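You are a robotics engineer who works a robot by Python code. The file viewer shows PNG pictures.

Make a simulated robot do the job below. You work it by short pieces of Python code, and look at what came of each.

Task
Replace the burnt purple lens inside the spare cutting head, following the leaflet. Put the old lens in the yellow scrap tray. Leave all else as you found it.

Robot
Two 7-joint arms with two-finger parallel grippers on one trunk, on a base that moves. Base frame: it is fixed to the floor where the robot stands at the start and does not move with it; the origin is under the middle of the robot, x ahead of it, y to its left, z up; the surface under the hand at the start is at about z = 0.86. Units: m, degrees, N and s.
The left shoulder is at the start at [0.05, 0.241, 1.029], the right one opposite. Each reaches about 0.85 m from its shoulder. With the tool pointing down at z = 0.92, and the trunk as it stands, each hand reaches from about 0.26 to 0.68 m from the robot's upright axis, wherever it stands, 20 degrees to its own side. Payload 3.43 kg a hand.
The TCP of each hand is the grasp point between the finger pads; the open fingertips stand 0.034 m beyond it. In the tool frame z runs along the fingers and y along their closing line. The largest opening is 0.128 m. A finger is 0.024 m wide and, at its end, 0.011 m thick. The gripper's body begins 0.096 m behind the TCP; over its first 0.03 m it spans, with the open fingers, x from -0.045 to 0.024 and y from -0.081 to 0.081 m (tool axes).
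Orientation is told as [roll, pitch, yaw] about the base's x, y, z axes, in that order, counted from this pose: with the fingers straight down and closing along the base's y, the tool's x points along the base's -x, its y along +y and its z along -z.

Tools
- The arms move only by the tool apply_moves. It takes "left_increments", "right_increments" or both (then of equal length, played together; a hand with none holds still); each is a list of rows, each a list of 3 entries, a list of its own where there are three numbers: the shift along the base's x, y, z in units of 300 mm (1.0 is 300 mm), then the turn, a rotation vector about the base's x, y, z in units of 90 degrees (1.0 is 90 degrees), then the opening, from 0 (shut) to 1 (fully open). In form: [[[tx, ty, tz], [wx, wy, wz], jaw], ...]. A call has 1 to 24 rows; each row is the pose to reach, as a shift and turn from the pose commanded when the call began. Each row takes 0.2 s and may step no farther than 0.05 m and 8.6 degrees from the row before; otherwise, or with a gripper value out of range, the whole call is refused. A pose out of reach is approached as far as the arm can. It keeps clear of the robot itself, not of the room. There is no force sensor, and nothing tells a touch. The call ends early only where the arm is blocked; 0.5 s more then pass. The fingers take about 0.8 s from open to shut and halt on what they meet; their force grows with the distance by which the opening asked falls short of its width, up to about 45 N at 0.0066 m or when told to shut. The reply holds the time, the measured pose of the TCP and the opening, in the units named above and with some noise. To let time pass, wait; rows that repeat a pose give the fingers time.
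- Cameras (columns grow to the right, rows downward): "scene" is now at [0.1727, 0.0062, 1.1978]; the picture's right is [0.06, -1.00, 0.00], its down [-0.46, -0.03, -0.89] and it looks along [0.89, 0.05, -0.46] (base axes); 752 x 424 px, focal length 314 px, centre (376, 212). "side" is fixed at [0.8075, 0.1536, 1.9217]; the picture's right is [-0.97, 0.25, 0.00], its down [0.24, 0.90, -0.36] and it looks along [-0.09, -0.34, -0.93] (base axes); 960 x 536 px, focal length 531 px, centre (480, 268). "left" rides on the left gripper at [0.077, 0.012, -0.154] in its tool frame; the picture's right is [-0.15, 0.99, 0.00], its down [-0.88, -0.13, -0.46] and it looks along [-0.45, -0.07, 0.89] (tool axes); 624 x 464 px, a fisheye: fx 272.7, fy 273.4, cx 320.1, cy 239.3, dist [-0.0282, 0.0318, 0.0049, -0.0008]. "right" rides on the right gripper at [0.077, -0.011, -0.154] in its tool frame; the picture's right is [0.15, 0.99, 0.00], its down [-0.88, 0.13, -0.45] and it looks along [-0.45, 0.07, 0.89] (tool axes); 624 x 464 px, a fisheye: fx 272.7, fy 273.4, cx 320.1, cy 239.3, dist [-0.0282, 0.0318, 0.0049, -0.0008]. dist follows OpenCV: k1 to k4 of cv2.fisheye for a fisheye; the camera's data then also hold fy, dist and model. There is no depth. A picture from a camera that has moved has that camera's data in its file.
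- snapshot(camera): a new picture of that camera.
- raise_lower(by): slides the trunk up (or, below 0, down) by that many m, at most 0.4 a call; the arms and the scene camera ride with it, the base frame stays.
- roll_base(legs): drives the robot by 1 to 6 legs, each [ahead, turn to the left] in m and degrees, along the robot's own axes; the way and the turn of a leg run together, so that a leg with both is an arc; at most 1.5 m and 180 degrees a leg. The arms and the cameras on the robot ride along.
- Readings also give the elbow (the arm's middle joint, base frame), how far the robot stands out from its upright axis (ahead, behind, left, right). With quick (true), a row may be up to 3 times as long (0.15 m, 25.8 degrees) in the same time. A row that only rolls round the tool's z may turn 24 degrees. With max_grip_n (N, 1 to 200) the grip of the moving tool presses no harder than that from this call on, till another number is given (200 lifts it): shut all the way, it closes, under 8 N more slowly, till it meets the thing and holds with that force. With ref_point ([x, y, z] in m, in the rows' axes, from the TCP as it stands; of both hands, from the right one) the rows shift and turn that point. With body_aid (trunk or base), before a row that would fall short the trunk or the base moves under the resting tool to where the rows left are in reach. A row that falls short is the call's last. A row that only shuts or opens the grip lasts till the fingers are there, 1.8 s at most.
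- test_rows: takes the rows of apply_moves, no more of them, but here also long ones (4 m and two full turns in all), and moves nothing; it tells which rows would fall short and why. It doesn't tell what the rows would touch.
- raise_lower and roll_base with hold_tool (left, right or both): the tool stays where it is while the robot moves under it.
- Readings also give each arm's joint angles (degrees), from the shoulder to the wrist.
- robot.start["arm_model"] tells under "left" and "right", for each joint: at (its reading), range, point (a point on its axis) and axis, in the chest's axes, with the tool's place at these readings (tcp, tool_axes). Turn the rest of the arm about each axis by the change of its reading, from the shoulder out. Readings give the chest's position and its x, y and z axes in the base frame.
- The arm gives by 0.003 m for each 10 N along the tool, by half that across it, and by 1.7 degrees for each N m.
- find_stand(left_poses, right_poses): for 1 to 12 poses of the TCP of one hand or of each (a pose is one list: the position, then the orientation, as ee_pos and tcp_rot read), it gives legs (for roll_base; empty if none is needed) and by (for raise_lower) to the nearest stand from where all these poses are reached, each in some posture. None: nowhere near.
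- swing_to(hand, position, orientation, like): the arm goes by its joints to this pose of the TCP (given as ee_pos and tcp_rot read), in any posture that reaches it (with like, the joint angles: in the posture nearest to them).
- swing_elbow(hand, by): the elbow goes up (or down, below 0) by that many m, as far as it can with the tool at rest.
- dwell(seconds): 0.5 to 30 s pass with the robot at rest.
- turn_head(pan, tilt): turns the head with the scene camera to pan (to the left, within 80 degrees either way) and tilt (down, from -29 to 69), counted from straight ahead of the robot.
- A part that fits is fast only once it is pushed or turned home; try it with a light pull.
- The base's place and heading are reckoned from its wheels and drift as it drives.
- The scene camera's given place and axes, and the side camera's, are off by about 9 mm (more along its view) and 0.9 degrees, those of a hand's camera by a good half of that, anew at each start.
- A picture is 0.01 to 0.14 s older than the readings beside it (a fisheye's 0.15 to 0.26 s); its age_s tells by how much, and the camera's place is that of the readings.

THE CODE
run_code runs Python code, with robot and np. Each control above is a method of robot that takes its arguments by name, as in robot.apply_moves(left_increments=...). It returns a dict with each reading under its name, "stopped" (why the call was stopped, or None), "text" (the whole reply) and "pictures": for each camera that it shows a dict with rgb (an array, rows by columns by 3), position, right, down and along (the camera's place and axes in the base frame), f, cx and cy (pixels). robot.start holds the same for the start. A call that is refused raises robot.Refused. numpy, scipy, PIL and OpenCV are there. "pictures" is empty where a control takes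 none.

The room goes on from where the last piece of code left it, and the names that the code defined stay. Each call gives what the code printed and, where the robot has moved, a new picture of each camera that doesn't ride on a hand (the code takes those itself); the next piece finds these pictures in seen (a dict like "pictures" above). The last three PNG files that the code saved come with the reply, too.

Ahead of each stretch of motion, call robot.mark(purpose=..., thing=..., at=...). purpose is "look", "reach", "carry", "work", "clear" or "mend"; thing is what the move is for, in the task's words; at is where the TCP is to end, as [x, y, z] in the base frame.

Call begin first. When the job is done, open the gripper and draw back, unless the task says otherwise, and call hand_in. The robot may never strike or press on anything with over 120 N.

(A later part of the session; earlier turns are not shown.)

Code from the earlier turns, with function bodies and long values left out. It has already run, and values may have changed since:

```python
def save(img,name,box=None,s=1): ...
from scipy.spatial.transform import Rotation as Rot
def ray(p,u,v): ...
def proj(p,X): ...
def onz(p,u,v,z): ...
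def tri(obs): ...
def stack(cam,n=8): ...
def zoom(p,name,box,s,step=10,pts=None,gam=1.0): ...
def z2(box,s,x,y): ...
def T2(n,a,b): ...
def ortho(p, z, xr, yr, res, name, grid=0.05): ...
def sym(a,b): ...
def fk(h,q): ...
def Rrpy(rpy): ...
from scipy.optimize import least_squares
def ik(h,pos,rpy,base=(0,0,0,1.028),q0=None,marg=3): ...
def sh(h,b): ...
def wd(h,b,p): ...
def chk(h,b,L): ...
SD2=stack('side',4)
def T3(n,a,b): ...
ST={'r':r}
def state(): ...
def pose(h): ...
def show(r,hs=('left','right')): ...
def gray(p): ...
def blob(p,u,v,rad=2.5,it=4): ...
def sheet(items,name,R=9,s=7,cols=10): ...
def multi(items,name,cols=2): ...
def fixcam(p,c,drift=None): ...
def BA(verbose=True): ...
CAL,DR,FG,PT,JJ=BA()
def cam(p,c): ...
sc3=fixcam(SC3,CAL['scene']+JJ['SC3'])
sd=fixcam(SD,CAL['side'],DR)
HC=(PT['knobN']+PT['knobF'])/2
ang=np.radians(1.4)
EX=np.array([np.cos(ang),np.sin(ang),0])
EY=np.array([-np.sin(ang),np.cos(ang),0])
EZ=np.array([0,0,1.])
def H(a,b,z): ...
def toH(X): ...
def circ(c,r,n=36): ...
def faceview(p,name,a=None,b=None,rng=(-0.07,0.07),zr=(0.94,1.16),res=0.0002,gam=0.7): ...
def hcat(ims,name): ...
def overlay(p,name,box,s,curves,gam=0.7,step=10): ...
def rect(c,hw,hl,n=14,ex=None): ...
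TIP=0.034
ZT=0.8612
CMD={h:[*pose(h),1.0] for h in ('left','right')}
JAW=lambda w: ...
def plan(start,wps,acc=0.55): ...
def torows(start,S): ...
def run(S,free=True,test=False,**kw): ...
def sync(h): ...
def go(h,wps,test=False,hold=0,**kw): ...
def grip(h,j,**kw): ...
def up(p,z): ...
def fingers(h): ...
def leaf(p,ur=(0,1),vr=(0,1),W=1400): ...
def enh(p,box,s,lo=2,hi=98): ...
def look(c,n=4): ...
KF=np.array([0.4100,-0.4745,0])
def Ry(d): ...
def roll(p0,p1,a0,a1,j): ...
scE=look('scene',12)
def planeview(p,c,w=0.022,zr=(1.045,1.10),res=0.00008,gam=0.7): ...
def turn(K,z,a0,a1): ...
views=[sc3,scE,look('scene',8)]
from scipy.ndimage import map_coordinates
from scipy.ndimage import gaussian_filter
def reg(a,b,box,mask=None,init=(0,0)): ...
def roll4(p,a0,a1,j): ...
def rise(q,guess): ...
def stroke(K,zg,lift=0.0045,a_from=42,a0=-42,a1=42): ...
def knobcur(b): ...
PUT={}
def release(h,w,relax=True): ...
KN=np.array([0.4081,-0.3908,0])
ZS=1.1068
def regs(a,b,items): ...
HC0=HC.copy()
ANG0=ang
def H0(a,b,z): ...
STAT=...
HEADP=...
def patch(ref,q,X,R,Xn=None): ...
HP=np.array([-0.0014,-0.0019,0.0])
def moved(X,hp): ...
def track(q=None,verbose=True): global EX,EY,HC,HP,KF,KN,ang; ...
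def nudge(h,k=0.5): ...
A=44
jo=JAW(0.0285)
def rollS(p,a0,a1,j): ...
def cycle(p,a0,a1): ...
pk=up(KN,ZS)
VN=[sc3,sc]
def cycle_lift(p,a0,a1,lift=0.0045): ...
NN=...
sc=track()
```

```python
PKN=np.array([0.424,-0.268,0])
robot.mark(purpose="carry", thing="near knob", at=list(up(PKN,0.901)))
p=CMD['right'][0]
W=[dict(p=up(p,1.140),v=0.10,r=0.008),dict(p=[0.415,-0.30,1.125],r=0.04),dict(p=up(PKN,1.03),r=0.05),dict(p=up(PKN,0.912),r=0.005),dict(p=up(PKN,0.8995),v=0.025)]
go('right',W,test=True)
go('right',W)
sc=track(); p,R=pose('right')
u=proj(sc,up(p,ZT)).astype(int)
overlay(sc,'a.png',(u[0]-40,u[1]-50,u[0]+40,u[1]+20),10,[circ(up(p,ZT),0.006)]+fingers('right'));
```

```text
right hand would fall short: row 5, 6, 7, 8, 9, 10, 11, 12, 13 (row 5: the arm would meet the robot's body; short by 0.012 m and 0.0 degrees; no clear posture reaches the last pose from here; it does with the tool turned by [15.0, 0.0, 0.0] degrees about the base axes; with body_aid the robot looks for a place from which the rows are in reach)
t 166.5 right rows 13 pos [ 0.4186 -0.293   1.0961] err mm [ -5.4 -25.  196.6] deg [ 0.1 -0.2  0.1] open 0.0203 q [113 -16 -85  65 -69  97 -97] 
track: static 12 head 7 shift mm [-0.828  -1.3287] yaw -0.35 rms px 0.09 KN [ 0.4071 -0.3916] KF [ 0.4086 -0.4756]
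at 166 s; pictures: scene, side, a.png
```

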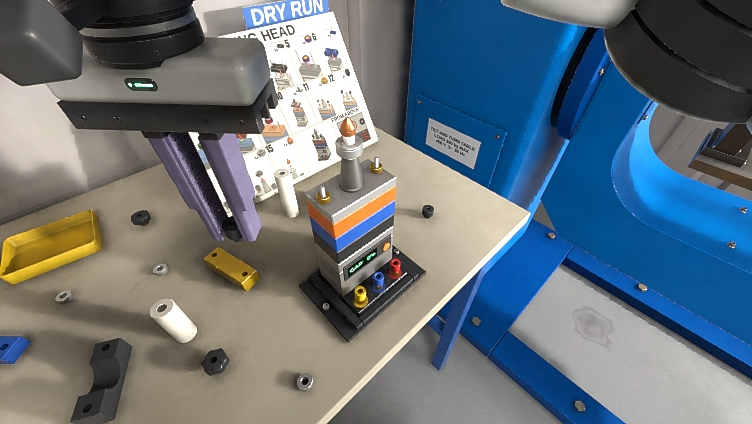

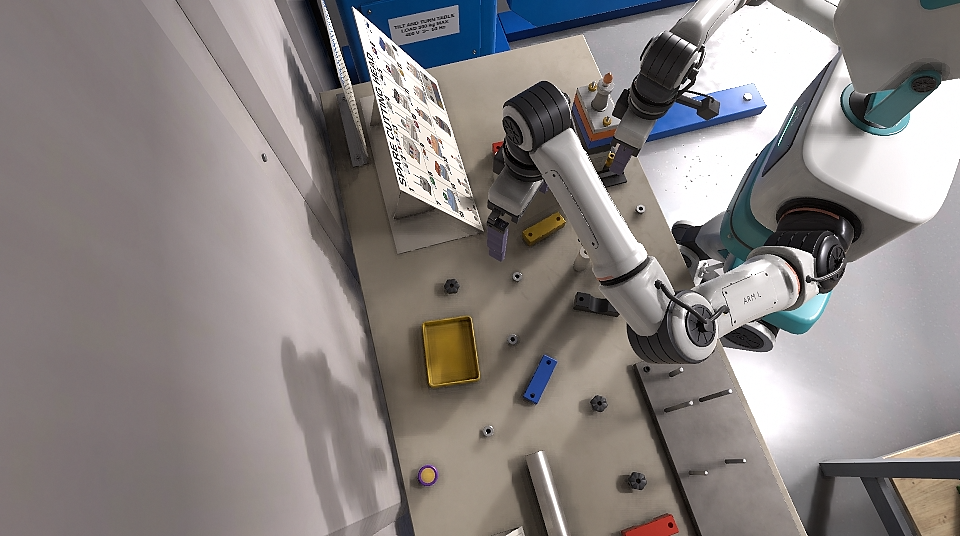

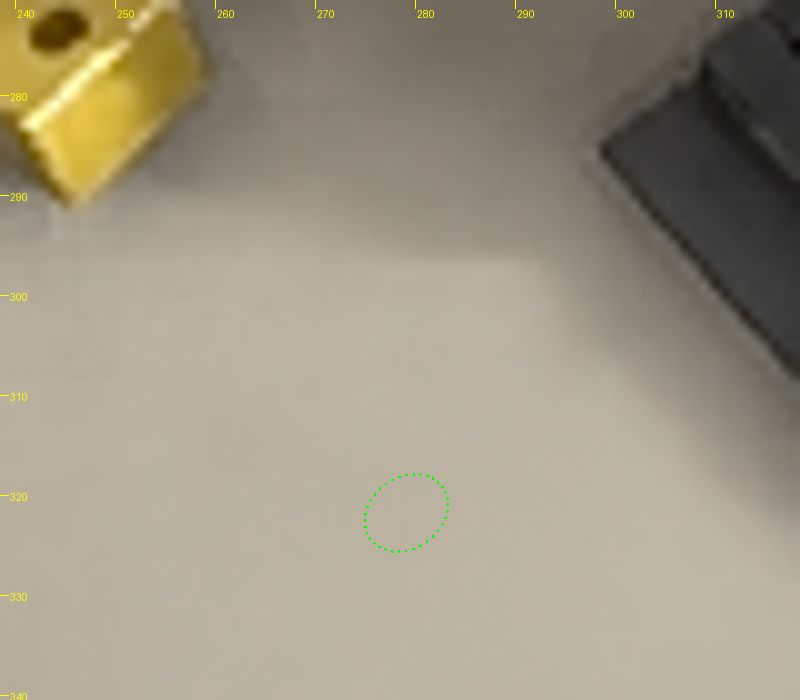

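```python
print(ST['r']['text'][:600])
sync('right')
def tst(S):
    n=max(len(s) for s in S.values()); S={h:s+[s[-1]]*(n-len(s)) for h,s in S.items()}
    k=max(1,int(np.ceil(n/24))); idx=list(range(n-1,-1,-k))[::-1]
    return robot.test_rows(**{h+'_increments':torows(CMD[h],[s[i] for i in idx]) for h,s in S.items()})['text']
def go(h,wps,test=False,hold=0,**kw):
    S=plan(CMD[h],wps); S+=[S[-1]]*hold
    t=tst({h:S})
    if test: return t
    if 'every row is in reach' not in t: raise RuntimeError(t)
    return run({h:S},**kw)
for P_ in [(0.424,-0.268),(0.424,-0.293),(0.40,-0.293),(0.375,-0.295),(0.44,-0.30),(0.375,-0.275),(0.42,-0.305)]:
    for a in (44,0,-20):
        print(P_,a,go('right',[dict(p=[*P_,1.03],R=Ry(a)),dict(p=[*P_,0.895])],test=True)[:130])
```

```text
t: 166.5
left_ee_pos: [0.6502, -0.1875, 1.1845]
left_tcp_rot: [-0.1, 0.0, -45.7]
left_opening: 0.1281
left_joint angles: [129.9, 56.0, -102.2, 77.9, -72.3, 115.2, -156.5]
left_elbow: [0.5389, 0.0582, 1.2857]
right_ee_pos: [0.4186, -0.293, 1.0961]
right_tcp_rot: [0.2, -0.1, -44.5]
right_opening: 0.0203
right_joint angles: [113.3, -16.3, -85.2, 65.4, -68.8, 97.1, -97.4]
right_elbow: [0.1734, -0.4612, 1.2859]
right hand out of reach, approached as far as the arm can: row 5 (row 5: the arm would meet the robot's body; short by 0.014 m and 0.0 degrees)
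right joints allow a turn about the tool's z o
(0.424, -0.268) 44 right hand would fall short: row 1, 2, 3, 4, 5, 6, 7 (row 1: the arm would meet the robot's body; short by 0.008 m and 0.0 degrees
(0.424, -0.268) 0 right hand would fall short: row 2, 3, 4, 5, 6, 7, 8, 9, 10, 11 (row 2: the arm would meet the robot's body; short by 0.008 m and 
(0.424, -0.268) -20 right hand would fall short: row 3, 4, 5, 6, 7, 8, 9, 10, 11, 12, 13 (row 3: the arm would meet the robot's body; short by 0.008 m
(0.424, -0.293) 44 every row is in reach
(0.424, -0.293) 0 every row is in reach
(0.424, -0.293) -20 every row is in reach
(0.4, -0.293) 44 every row is in reach
(0.4, -0.293) 0 every row is in reach
(0.4, -0.293) -20 every row is in reach
(0.375, -0.295) 44 every row is in reach
(0.375, -0.295) 0 every row is in reach
(0.375, -0.295) -20 every row is in reach
(0.44, -0.3) 44 right hand would fall short: row 2, 3 (row 2: the arm would meet the robot's body; short by 0.019 m and 0.0 degrees; no clear post
(0.44, -0.3) 0 right hand would fall short: row 4, 5, 6, 7 (row 4: the arm would meet the robot's body; short by 0.012 m and 7.0 degrees; no clea
(0.44, -0.3) -20 right hand would fall short: row 5, 6, 7, 8, 9 (row 5: the arm would meet the robot's body; short by 0.009 m and 7.0 degrees; no c
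(0.375, -0.275) 44 every row is in reach
(0.375, -0.275) 0 every row is in reach
(0.375, -0.275) -20 every row is in reach
(0.42, -0.305) 44 every row is in reach
(0.42, -0.305) 0 every row is in reach
(0.42, -0.305) -20 every row is in reach
at 166 s; pictures: scene, side
```

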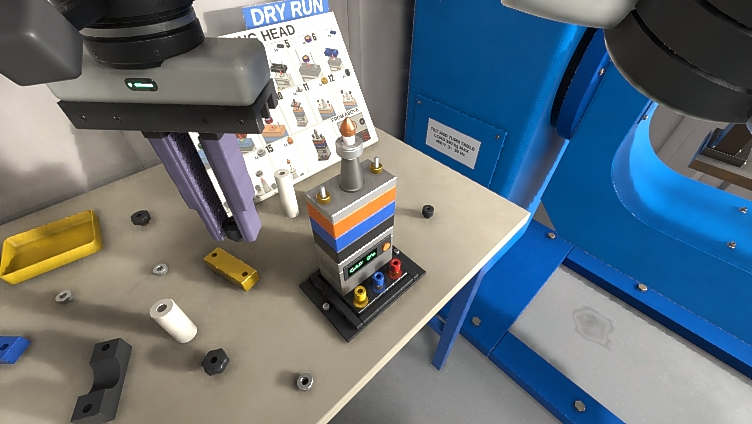

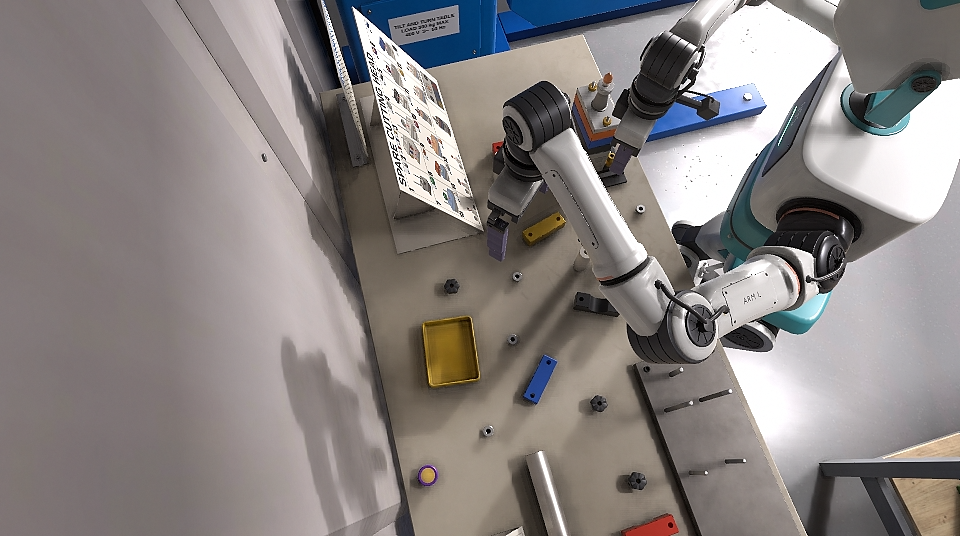

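```python
lh=look('left',4); sdn=look('side',4); p,R=pose('right')
def boxcur(p,R,x,y,z,n=7):
    c=[]
    for a in x:
        for b in y: c.append([p+R@np.array([a,b,t]) for t in np.linspace(*z,n)])
    for a in x:
        for t in z: c.append([p+R@np.array([a,b,t]) for b in np.linspace(*y,n)])
    for b in y:
        for t in z: c.append([p+R@np.array([a,b,t]) for a in np.linspace(*x,n)])
    return c
sdB=fixcam(sdn,np.zeros(6),DR)
body=boxcur(p,R,(-0.045,0.024),(-0.081,0.081),(-0.126,-0.096))
pl,Rl=np.array(robot.start['left_ee_pos']),Rrpy([0,0,0]); pl2=np.array([0.5133,0.2593,1.1825])
sd2=fixcam(SD2,CAL['side'],DR)
mv=lambda X:Rot.from_euler('z',DR[2]).apply(X-[0.05,-0.14,0])+[0.05+DR[0],-0.14+DR[1],0]
bx1=lambda p_:boxcur(p_,Rl,(-0.068,-0.04),(-0.02,0.02),(-0.195,-0.15))
hcat([overlay(sdB,None,(590,20,730,180),5,body+boxcur(p,R,(-0.068,-0.04),(-0.02,0.02),(-0.195,-0.15))),overlay(sd,None,(640,420,780,536),5,bx1(mv(pl)))],'a.png')
zoom(lh,'b.png',(0,30,200,330),4,20)
for P_ in [(0.375,-0.262),(0.36,-0.25),(0.385,-0.30),(0.365,-0.305)]:
    for a in (44,0):
        print(P_,a,go('right',[dict(p=[*P_,1.03],R=Ry(a)),dict(p=[*P_,0.895])],test=True)[:130])
```

```text
(0.375, -0.262) 44 every row is in reach
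(0.375, -0.262) 0 every row is in reach
(0.36, -0.25) 44 every row is in reach
(0.36, -0.25) 0 every row is in reach
(0.385, -0.3) 44 every row is in reach
(0.385, -0.3) 0 every row is in reach
(0.365, -0.305) 44 every row is in reach
(0.365, -0.305) 0 every row is in reach
at 166 s; pictures: scene, side, a.png, b.png
```

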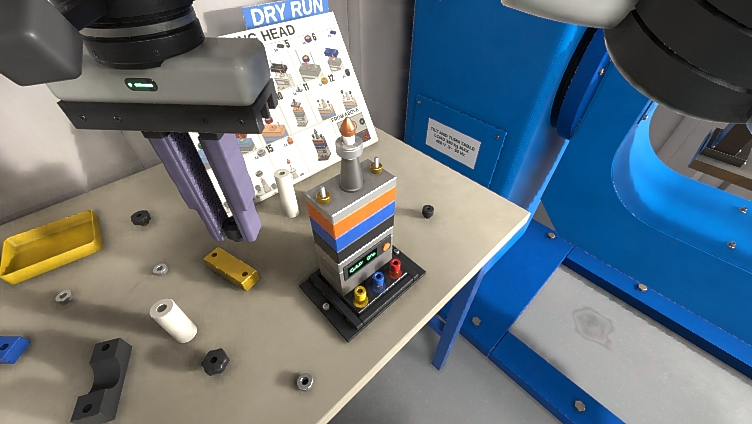

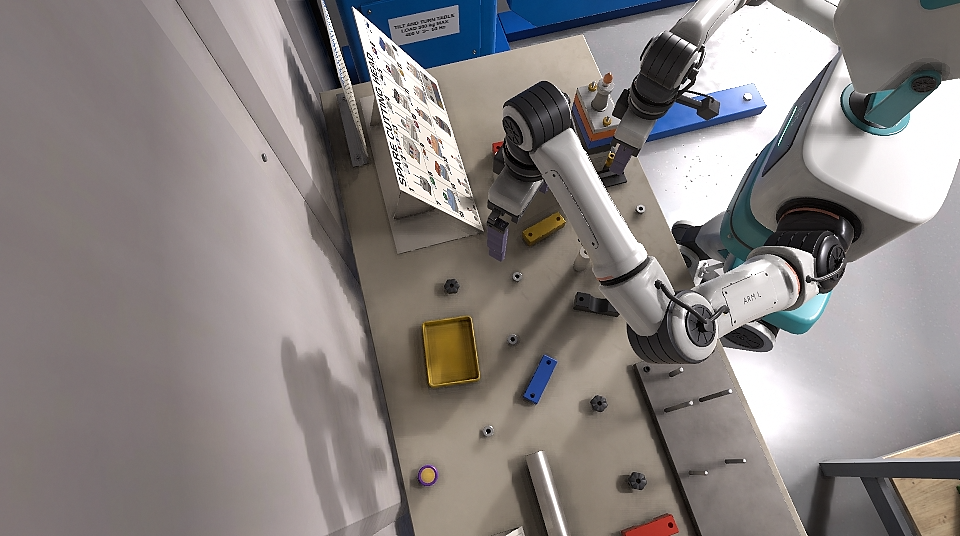

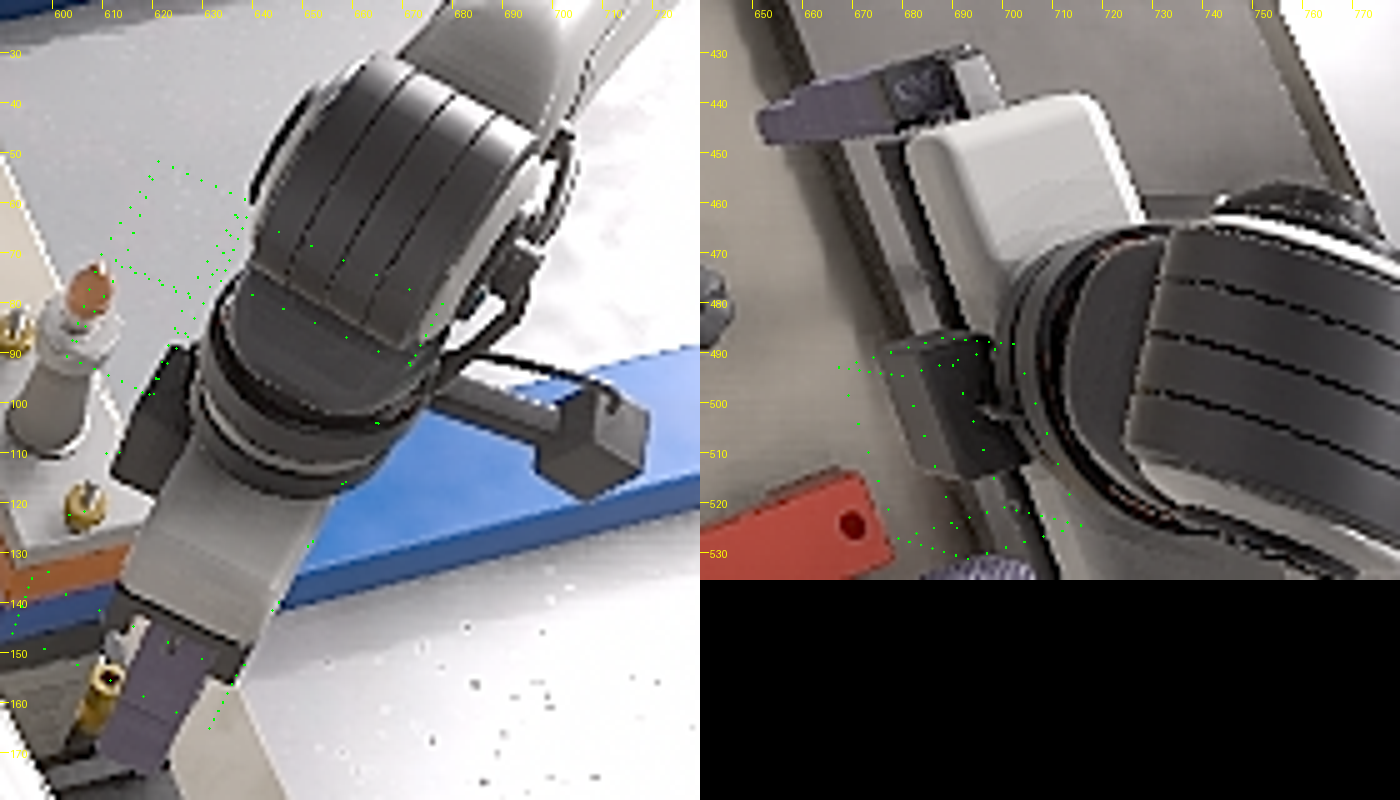

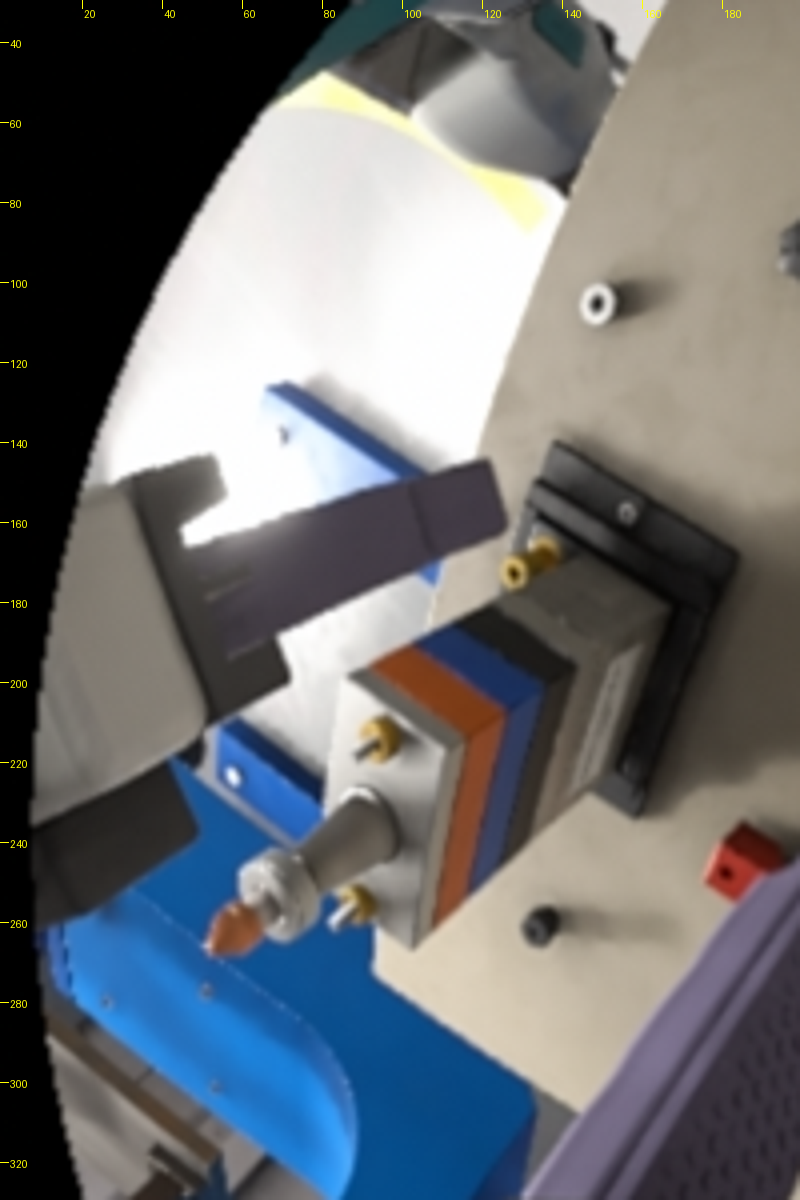

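```python
PKN=np.array([0.378,-0.258,0])
robot.mark(purpose="carry", thing="near knob", at=list(up(PKN,0.901)))
go('right',[dict(p=up(PKN,1.0),R=Ry(44),r=0.05),dict(p=up(PKN,0.912),r=0.005),dict(p=up(PKN,0.8992),v=0.025)])
sc=look('scene'); p,R=pose('right')
u=proj(sc,up(p,ZT)).astype(int)
overlay(sc,'a.png',(u[0]-40,u[1]-50,u[0]+40,u[1]+20),10,[circ(up(p,ZT),0.006)]+fingers('right'));
```

```text
t 168.7 right rows 10 pos [ 0.3764 -0.2589  0.9002] err mm [-1.6 -0.9  1. ] deg [-0.1 -0.2  0.2] open 0.0203 q [  98  -16 -102   86  -81   76  -82]
at 169 s; pictures: scene, side, a.png
```

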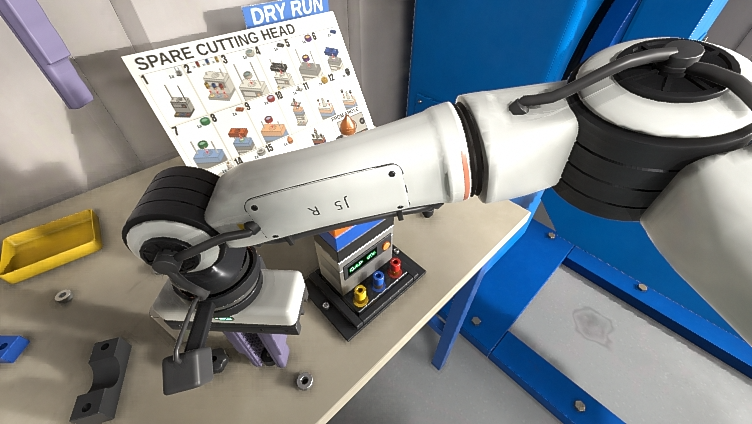

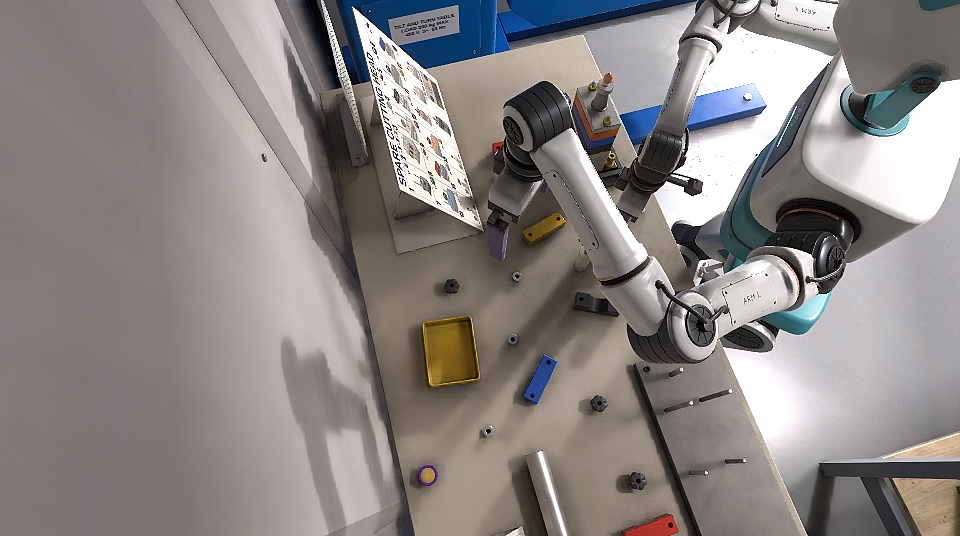

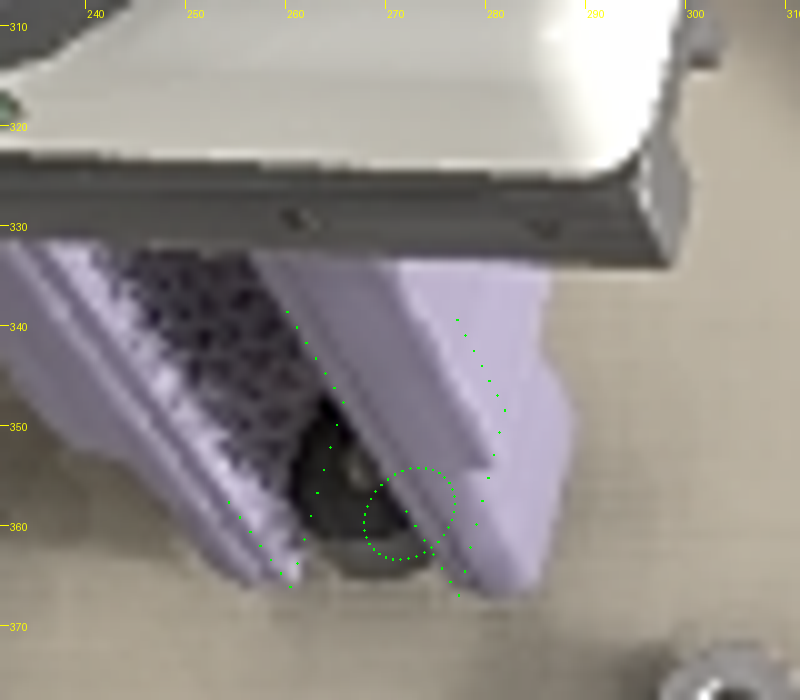

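```python
def settle(h,step=0.0012,tries=3):
    for i in range(tries):
        z0=pose(h)[0][2]
        run({h:[(CMD[h][0]-[0,0,step],CMD[h][1],CMD[h][2])]})
        if z0-pose(h)[0][2]<0.4*step and pose(h)[0][2]-CMD[h][0][2]>0.0012: return True
    return False
print(settle('right'))
PUT['knobN']=pose('right')
robot.mark(purpose="clear", thing="near knob", at=list(up(PKN,0.96)))
run({'right':release('right',0.032)})
ZW=1.0548+0.0012+TIP
robot.mark(purpose="reach", thing="near washer", at=list(up(KN,ZW)))
p=CMD['right'][0]
go('right',[dict(p=up(p,0.94),v=0.15,r=0.01),dict(p=[0.385,-0.285,1.07],R=Ry(22),r=0.05),dict(p=[0.400,-0.345,1.135],R=Ry(3),r=0.04),dict(p=up(KN,1.132),R=Ry(0),r=0.012),dict(p=up(KN,ZW+0.012),j=JAW(0.030),v=0.08)],hold=1)
sc=track(); rh=look('right')
def wcur(b): return [circ(b,0.008),circ(b+[0,0,.007],0.008)]
hcat([overlay(rh,None,(270,160,370,260),7,fingers('right')+wcur(up(KN,1.055))),overlay(sc,None,(285,140,385,240),7,wcur(up(KN,1.055))+fingers('right'))],'a.png')
zoom(sc,'b.png',(230,320,330,400),6,10)
```

```text
t 169.1 right rows 1 pos [ 0.3765 -0.2588  0.9002] err mm [-1.5 -0.8  2.2] deg [-0.2 -0.2  0.1] open 0.0203 q [  98  -16 -102   86  -81   76  -82] 
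True
t 170.1 right rows 2 pos [ 0.3766 -0.2589  0.8975] err mm [-0.4 -0.3 -2. ] deg [-0.1 -0.2  0.2] open 0.0324 q [  98  -16 -102   86  -81   76  -82] 
t 173.0 right rows 13 pos [ 0.4059 -0.392   1.1006] err mm [-1.2 -0.4 -1.4] deg [ 0.1 -0.3 -0.1] open 0.0305 q [114  -4 -91  70 -66  96 -63] 
track: static 12 head 7 shift mm [-0.7957 -1.3662] yaw -0.31 rms px 0.09 KN [ 0.4071 -0.3917] KF [ 0.4087 -0.4756]
at 173 s; pictures: scene, side, a.png, b.png
```

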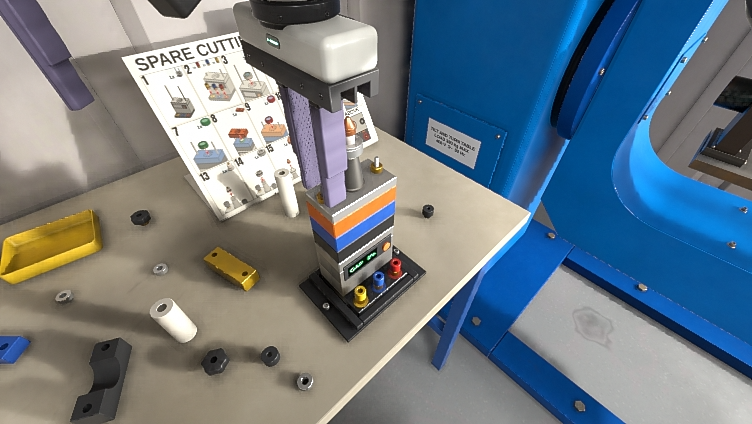

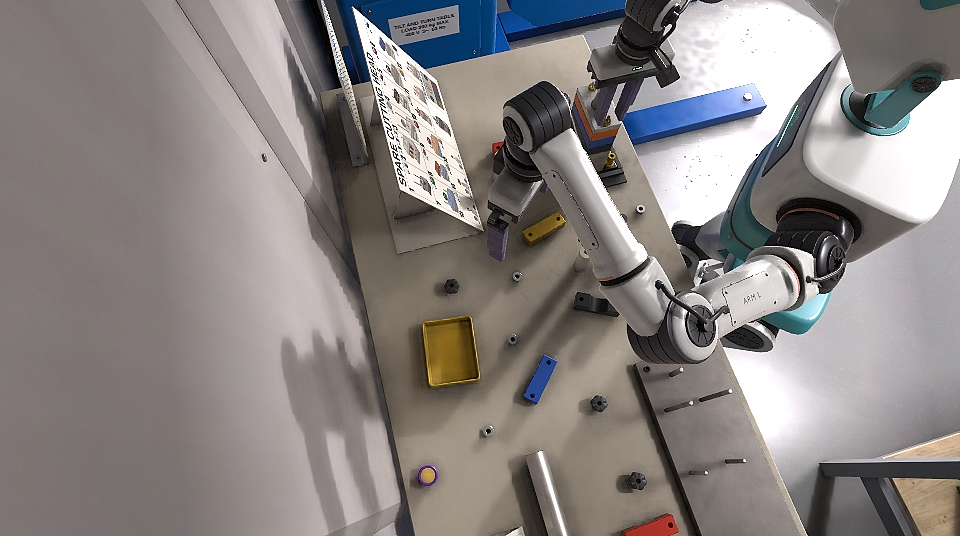

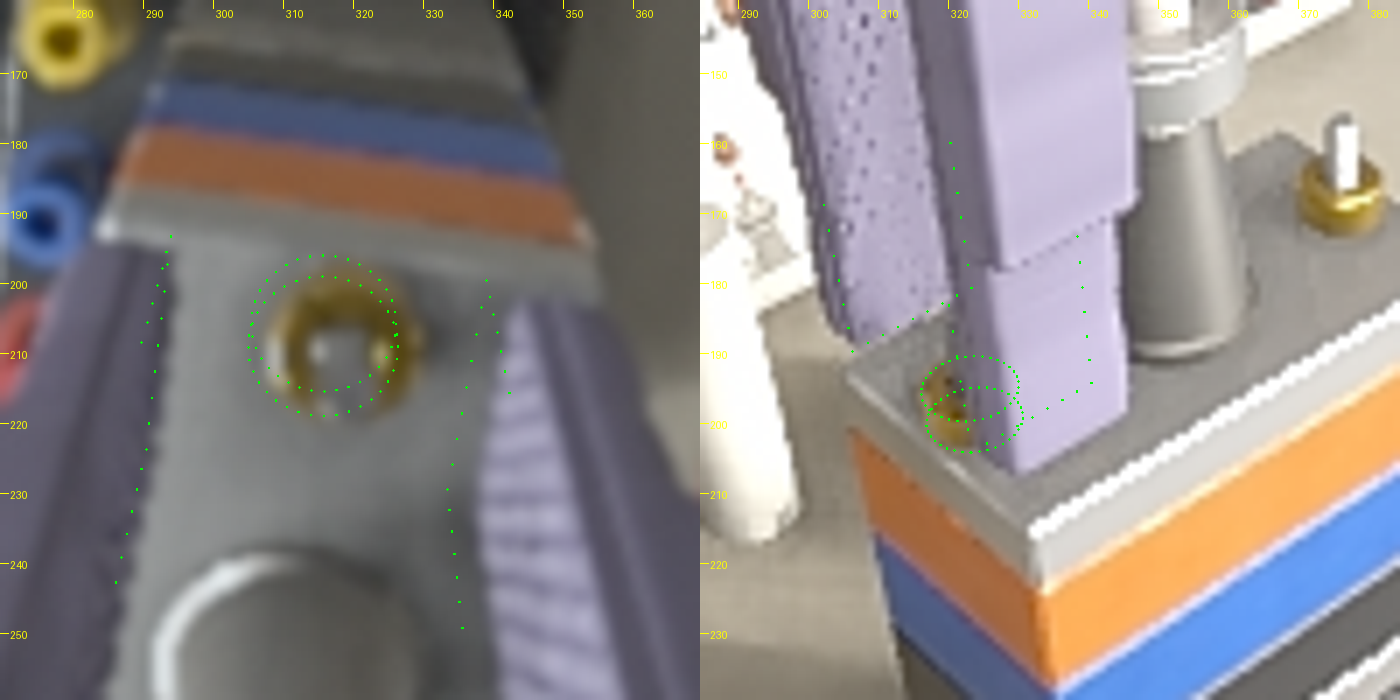

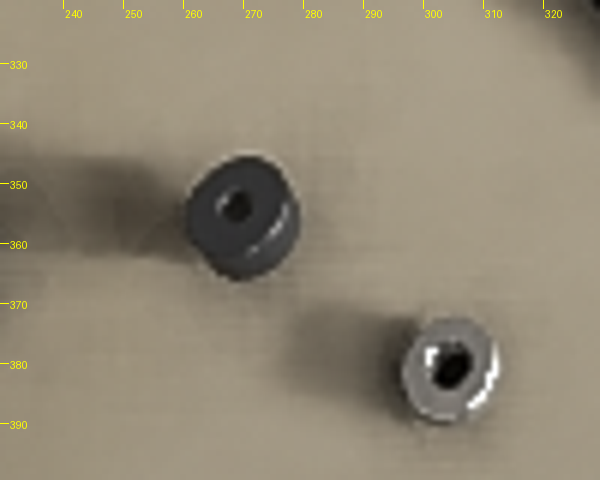

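```python
nudge('right',1.0)
go('right',[dict(p=up(KN,ZW),R=Ry(0),v=0.04)])
r=grip('right',0.0,max_grip_n=20)
GW={'N':pose('right')}; zg=GW['N'][0][2]
PWN=np.array([0.390,-0.303,0])
robot.mark(purpose="carry", thing="near washer", at=list(up(PWN,zg-0.194)))
go('right',[dict(p=up(CMD['right'][0],1.122),v=0.06)],hold=1)
sc=track(); rh=look('right')
hcat([overlay(rh,None,(270,160,370,260),7,fingers('right')),overlay(sc,None,(285,140,385,240),7,[circ(up(KN,1.0745),0.003,12),circ(up(KN,1.055),0.003,12)])],'a.png')
```

```text
t 173.7 right rows 2 pos [ 0.4077 -0.3918  1.0906] err mm [ 0.6 -0.1  0.6] deg [ 0.1  0.4 -0.1] open 0.0305 q [113  -4 -91  69 -67  96 -63] 
t 175.3 right rows 1 pos [ 0.4075 -0.3919  1.0905] err mm [ 0.4 -0.2  0.5] deg [ 0.1  0.4 -0.1] open 0.0153 q [113  -4 -91  69 -67  96 -63] 
t 176.5 right rows 5 pos [ 0.4075 -0.3929  1.1214] err mm [ 0.4 -1.2 -0.6] deg [ 0.1  0.4 -0.1] open 0.0153 q [116  -5 -89  65 -65  99 -65] 
track: static 12 head 7 shift mm [-0.8157 -1.3549] yaw -0.29 rms px 0.10 KN [ 0.407  -0.3916] KF [ 0.4087 -0.4756]
at 177 s; pictures: scene, side, a.png
```

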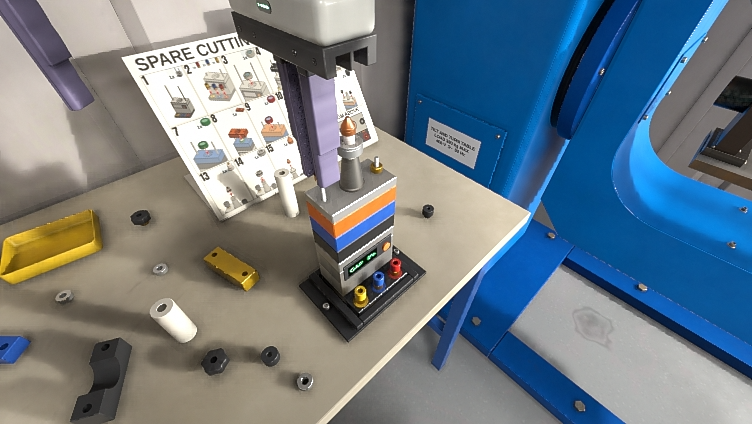

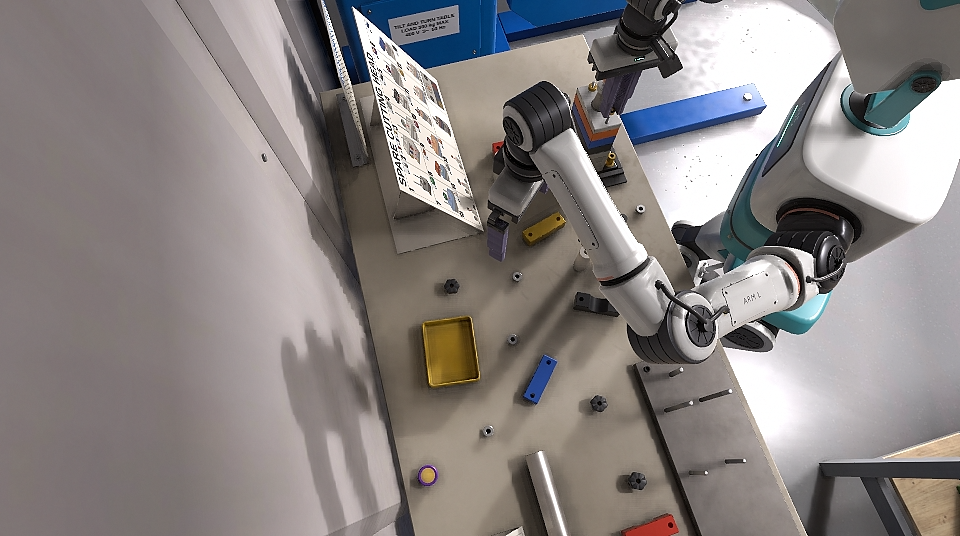

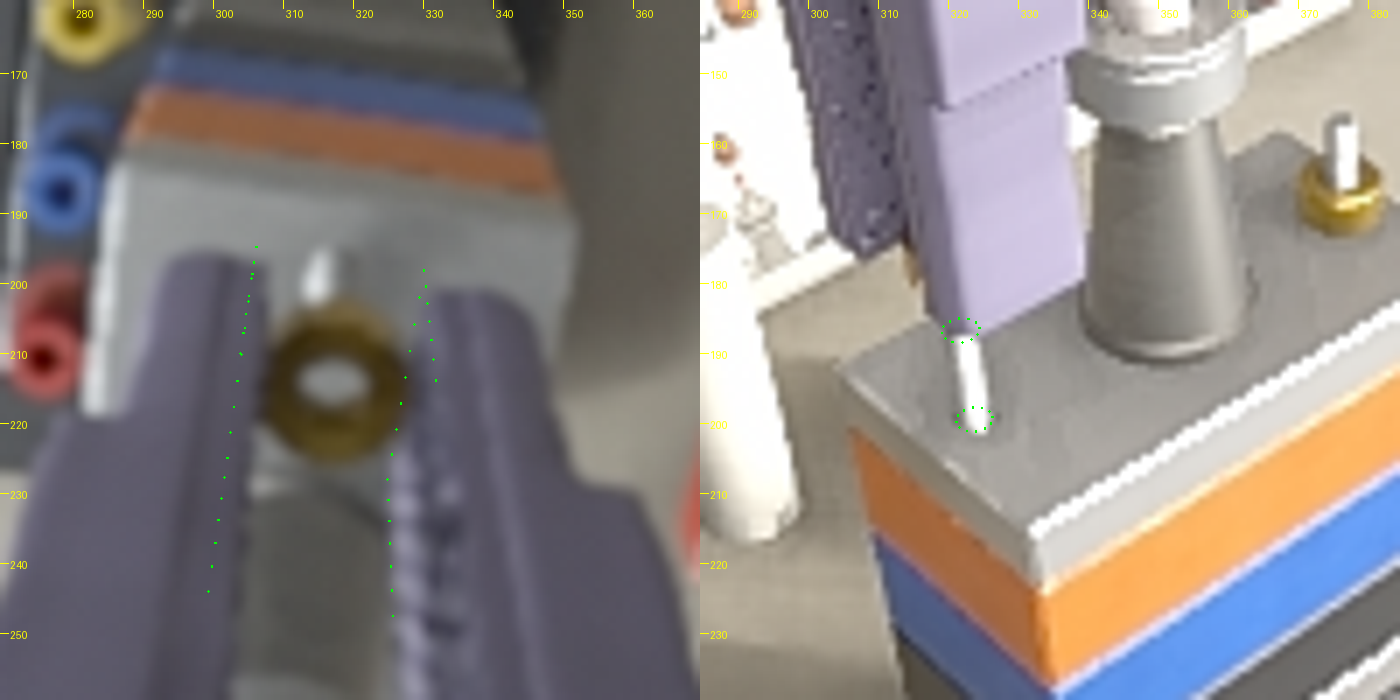

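```python
REF={'wN':(rh,sc,pose('right'),HP.copy())}
zp=zg-0.1945
go('right',[dict(p=[0.400,-0.335,1.115],r=0.03),dict(p=up(PWN,1.04),r=0.05),dict(p=up(PWN,zp+0.010),r=0.005),dict(p=up(PWN,zp-0.0015),v=0.025)])
print(settle('right'))
PUT['washN']=pose('right')
robot.mark(purpose="clear", thing="near washer", at=list(up(PWN,0.95)))
run({'right':release('right',0.028)})
robot.mark(purpose="reach", thing="far washer", at=list(up(KF,ZW)))
p=CMD['right'][0]
go('right',[dict(p=up(p,0.94),v=0.15,r=0.01),dict(p=[0.385,-0.31,1.12],r=0.06),dict(p=[0.395,-0.39,1.20],r=0.04),dict(p=[0.4087,-0.482,1.20],r=0.028),dict(p=up(KF,1.14),r=0.01),dict(p=up(KF,ZW+0.012),j=JAW(0.030),v=0.10)],hold=1)
sc=track(); rh=look('right')
hcat([overlay(rh,None,(270,160,370,260),7,fingers('right')+wcur(up(KF,1.055))),overlay(sc,None,(315,110,415,210),7,wcur(up(KF,1.055))+fingers('right'))],'a.png')
zoom(sc,'b.png',(240,300,340,400),6,10)
```

```text
t 178.9 right rows 11 pos [ 0.3906 -0.3029  0.8955] err mm [0.6 0.1 1. ] deg [ 0.1  0.5 -0.1] open 0.0153 q [  99  -12 -106   82  -78   75  -45] 
t 179.2 right rows 1 pos [ 0.3906 -0.3029  0.8955] err mm [0.6 0.1 2.2] deg [-0.   0.4 -0.1] open 0.0153 q [  99  -12 -106   82  -79   75  -45] 
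True
t 180.1 right rows 2 pos [ 0.3914 -0.304   0.8954] err mm [ 1.  -1.1  0.6] deg [-0.   0.4 -0.1] open 0.0281 q [  99  -12 -106   82  -79   74  -46] 
t 183.9 right rows 16 pos [ 0.4111 -0.4764  1.1017] err mm [ 2.4 -0.8 -0.3] deg [ 0.2  0.3 -0.1] open 0.0292 q [114   1 -96  62 -66  97 -76] 
track: static 12 head 7 shift mm [-0.8264 -1.4016] yaw -0.30 rms px 0.09 KN [ 0.407  -0.3917] KF [ 0.4086 -0.4757]
at 184 s; pictures: scene, side, a.png, b.png
```

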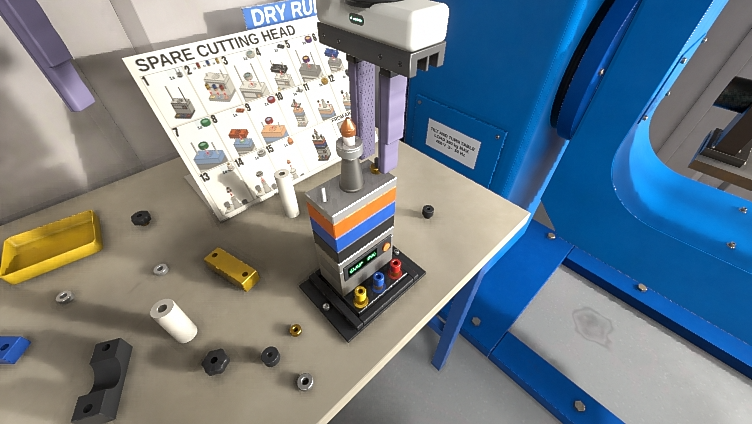

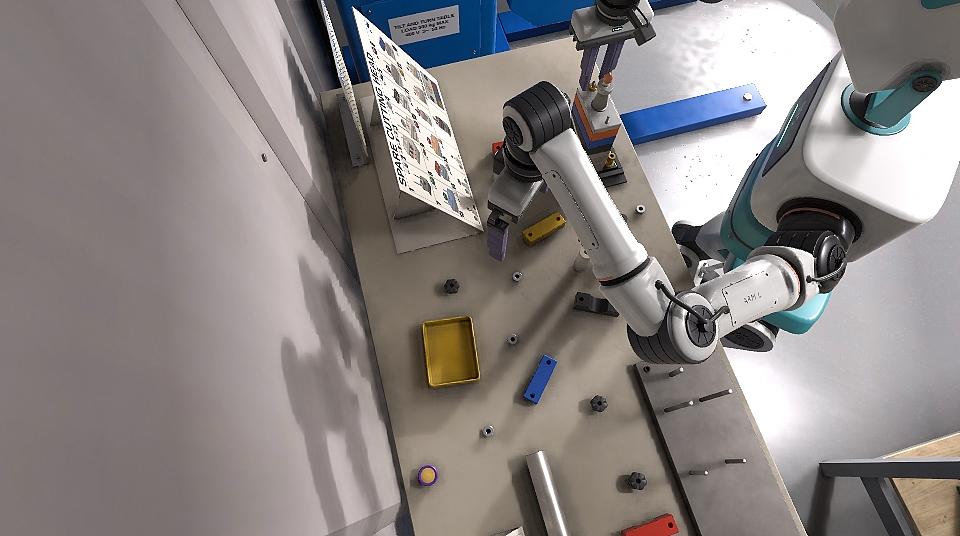

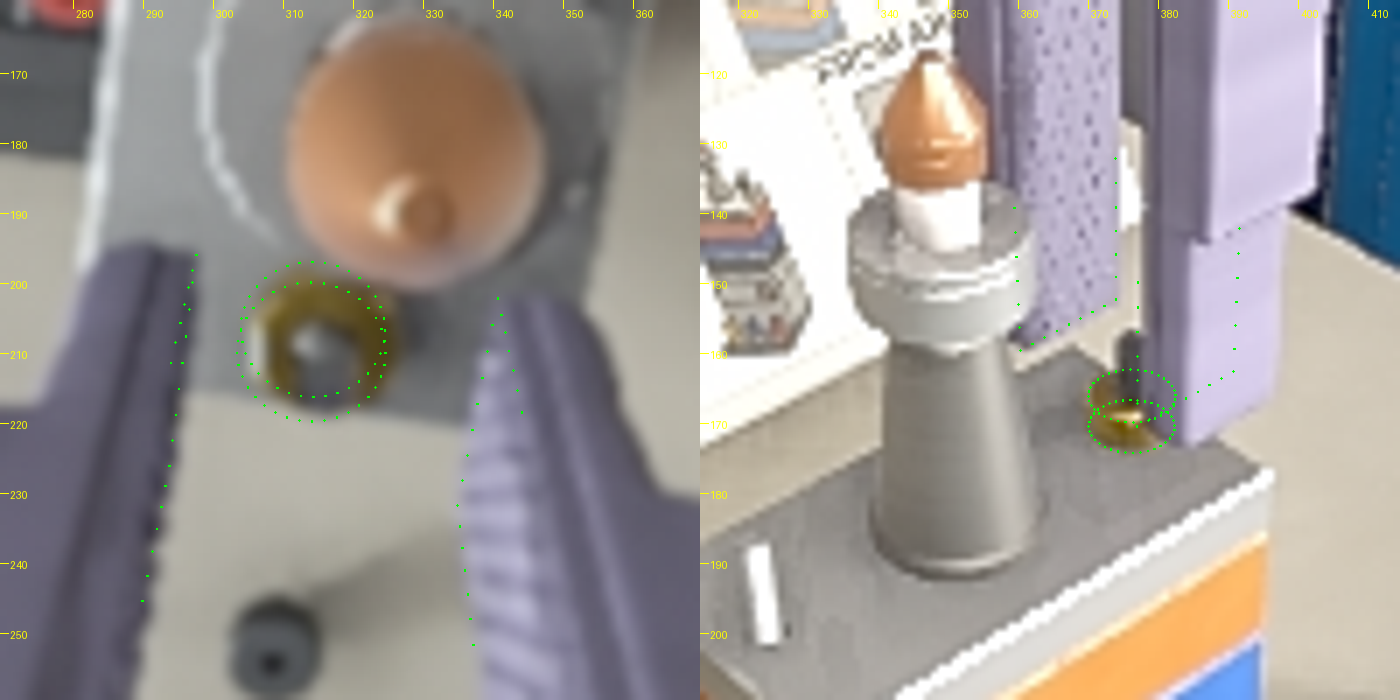

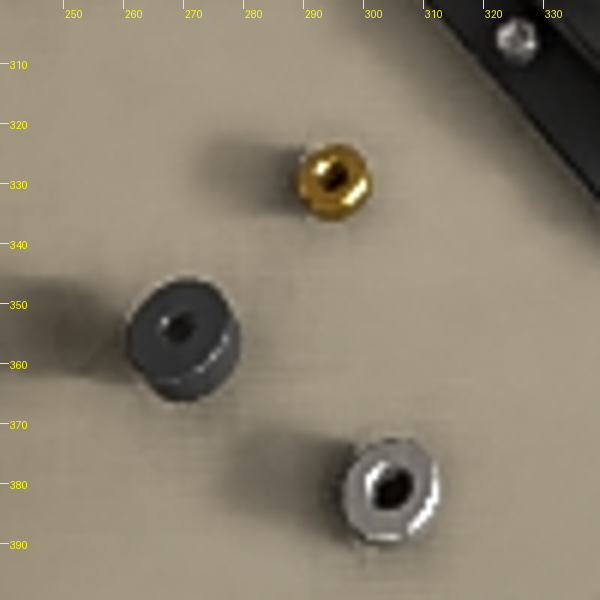

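```python
nudge('right',0.6)
go('right',[dict(p=up(KF,ZW),R=Ry(0),v=0.04)])
r=grip('right',0.0)
GW['F']=pose('right'); zg=GW['F'][0][2]; zp=zg-0.195
PWF=np.array([0.408,-0.661,0])
robot.mark(purpose="carry", thing="far washer", at=list(up(PWF,zp)))
go('right',[dict(p=up(CMD['right'][0],1.125),v=0.07,r=0.006),dict(p=[0.408,-0.57,1.11],r=0.05),dict(p=up(PWF,1.0),r=0.06),dict(p=up(PWF,zp+0.010),r=0.005),dict(p=up(PWF,zp-0.002),v=0.025)])
sc=track(); rh=look('right')
hcat([overlay(rh,None,(270,160,370,260),7,fingers('right')),overlay(sc,None,(365,140,465,240),7,[circ(up(KF,1.0745),0.003,12),circ(up(KF,1.055),0.003,12)])],'a.png')
```

```text
t 184.7 right rows 2 pos [ 0.4088 -0.4756  1.0903] err mm [0.2 0.1 0.3] deg [-0.3 -0.   0. ] open 0.0292 q [113   2 -96  64 -67  95 -75] 
t 186.3 right rows 1 pos [ 0.409  -0.4748  1.0908] err mm [0.4 0.9 0.8] deg [-0.3 -0.   0. ] open 0.0153 q [113   2 -96  65 -67  95 -75] 
t 189.6 right rows 15 pos [ 0.4073 -0.6607  0.8949] err mm [-0.7  0.3  1.1] deg [-0.3 -0.1 -0.1] open 0.0153 q [  91    5 -103   38  -79   82 -105] 
track: static 11 head 7 shift mm [-0.7358 -1.3413] yaw -0.25 rms px 0.07 KN [ 0.4071 -0.3916] KF [ 0.4088 -0.4756]
at 190 s; pictures: scene, side, a.png
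```

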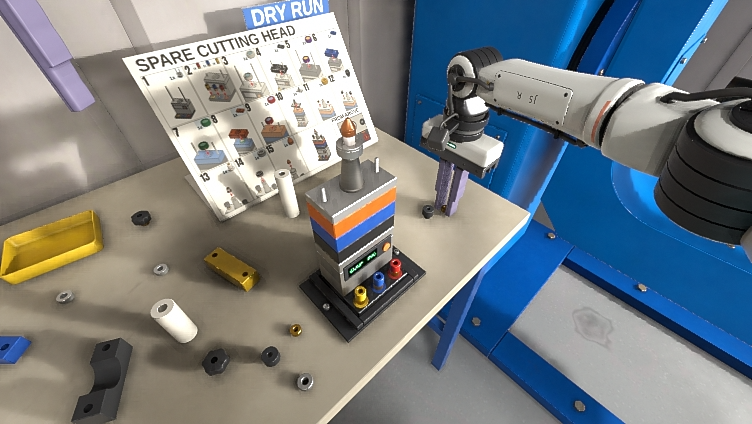

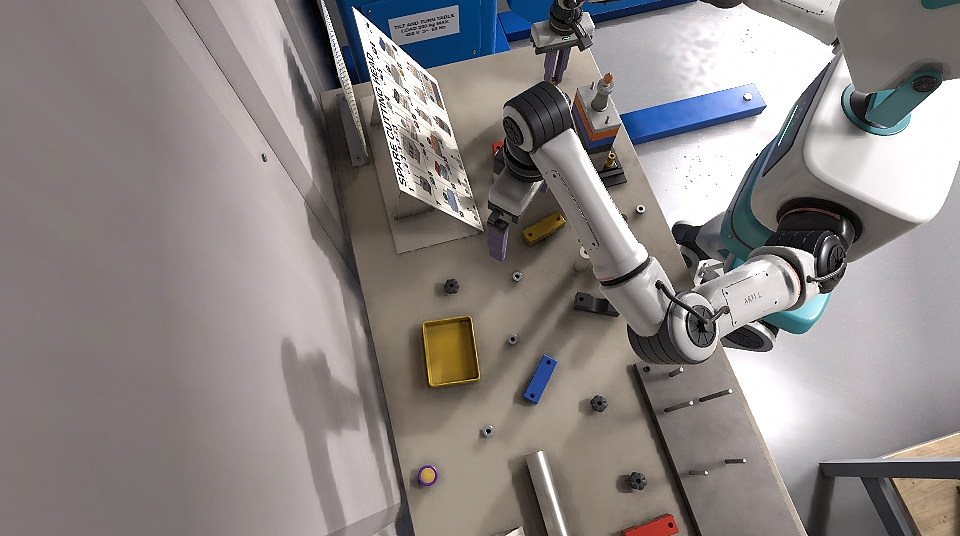

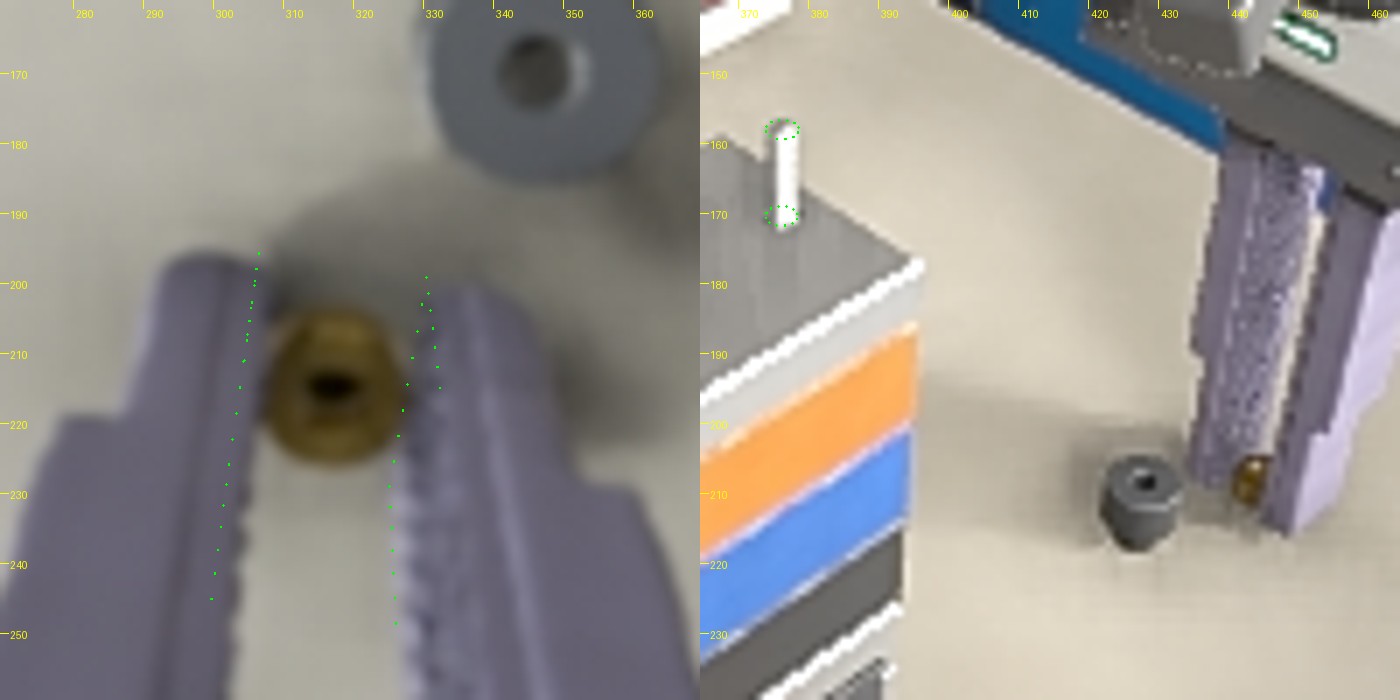

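```python
PUT['washF']=pose('right'); REF['wF_table']=(rh,pose('right'))
robot.mark(purpose="clear", thing="far washer", at=list(up(PWF,0.95)))
run({'right':release('right',0.028,relax=False)})
ZTP=1.0435+TIP; RH_=Rrpy([0,0,np.degrees(ang)-90])
robot.mark(purpose="reach", thing="top plate with the nozzle", at=list(up(HC,ZTP)))
p=CMD['right'][0]
go('right',[dict(p=up(p,0.935),v=0.15,r=0.01),dict(p=[0.408,-0.635,1.07],j=JAW(0.06),r=0.06),dict(p=[0.408,-0.53,1.135],j=JAW(0.074),R=RH_,r=0.05),dict(p=up(HC,1.125),r=0.015),dict(p=up(HC,1.097),v=0.10)],hold=1)
sc=track(); rh=look('right')
pc=[rect(H(0,0,1.0548),0.028,0.051),circ(up(KN,1.0745),0.003,12),circ(up(KF,1.0745),0.003,12)]
hcat([overlay(rh,None,(240,120,400,300),4.4,fingers('right')+pc),overlay(sc,None,(285,110,415,250),5.4,pc+fingers('right'))],'a.png')
```

```text
t 190.4 right rows 1 pos [ 0.4077 -0.6614  0.8947] err mm [-0.3 -0.4  0.9] deg [-0.3 -0.  -0.1] open 0.0279 q [  90    5 -103   39  -80   82 -104] 
t 193.2 right rows 13 pos [ 0.4046 -0.434   1.0973] err mm [-3.3 -0.4  0.3] deg [-0.2  0.2  0.1] open 0.0742 q [115  -1 -95  68 -65  95 -69] 
track: static 12 head 7 shift mm [-0.8507 -1.3138] yaw -0.28 rms px 0.07 KN [ 0.407  -0.3916] KF [ 0.4086 -0.4756]
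at 193 s; pictures: scene, side, a.png
```

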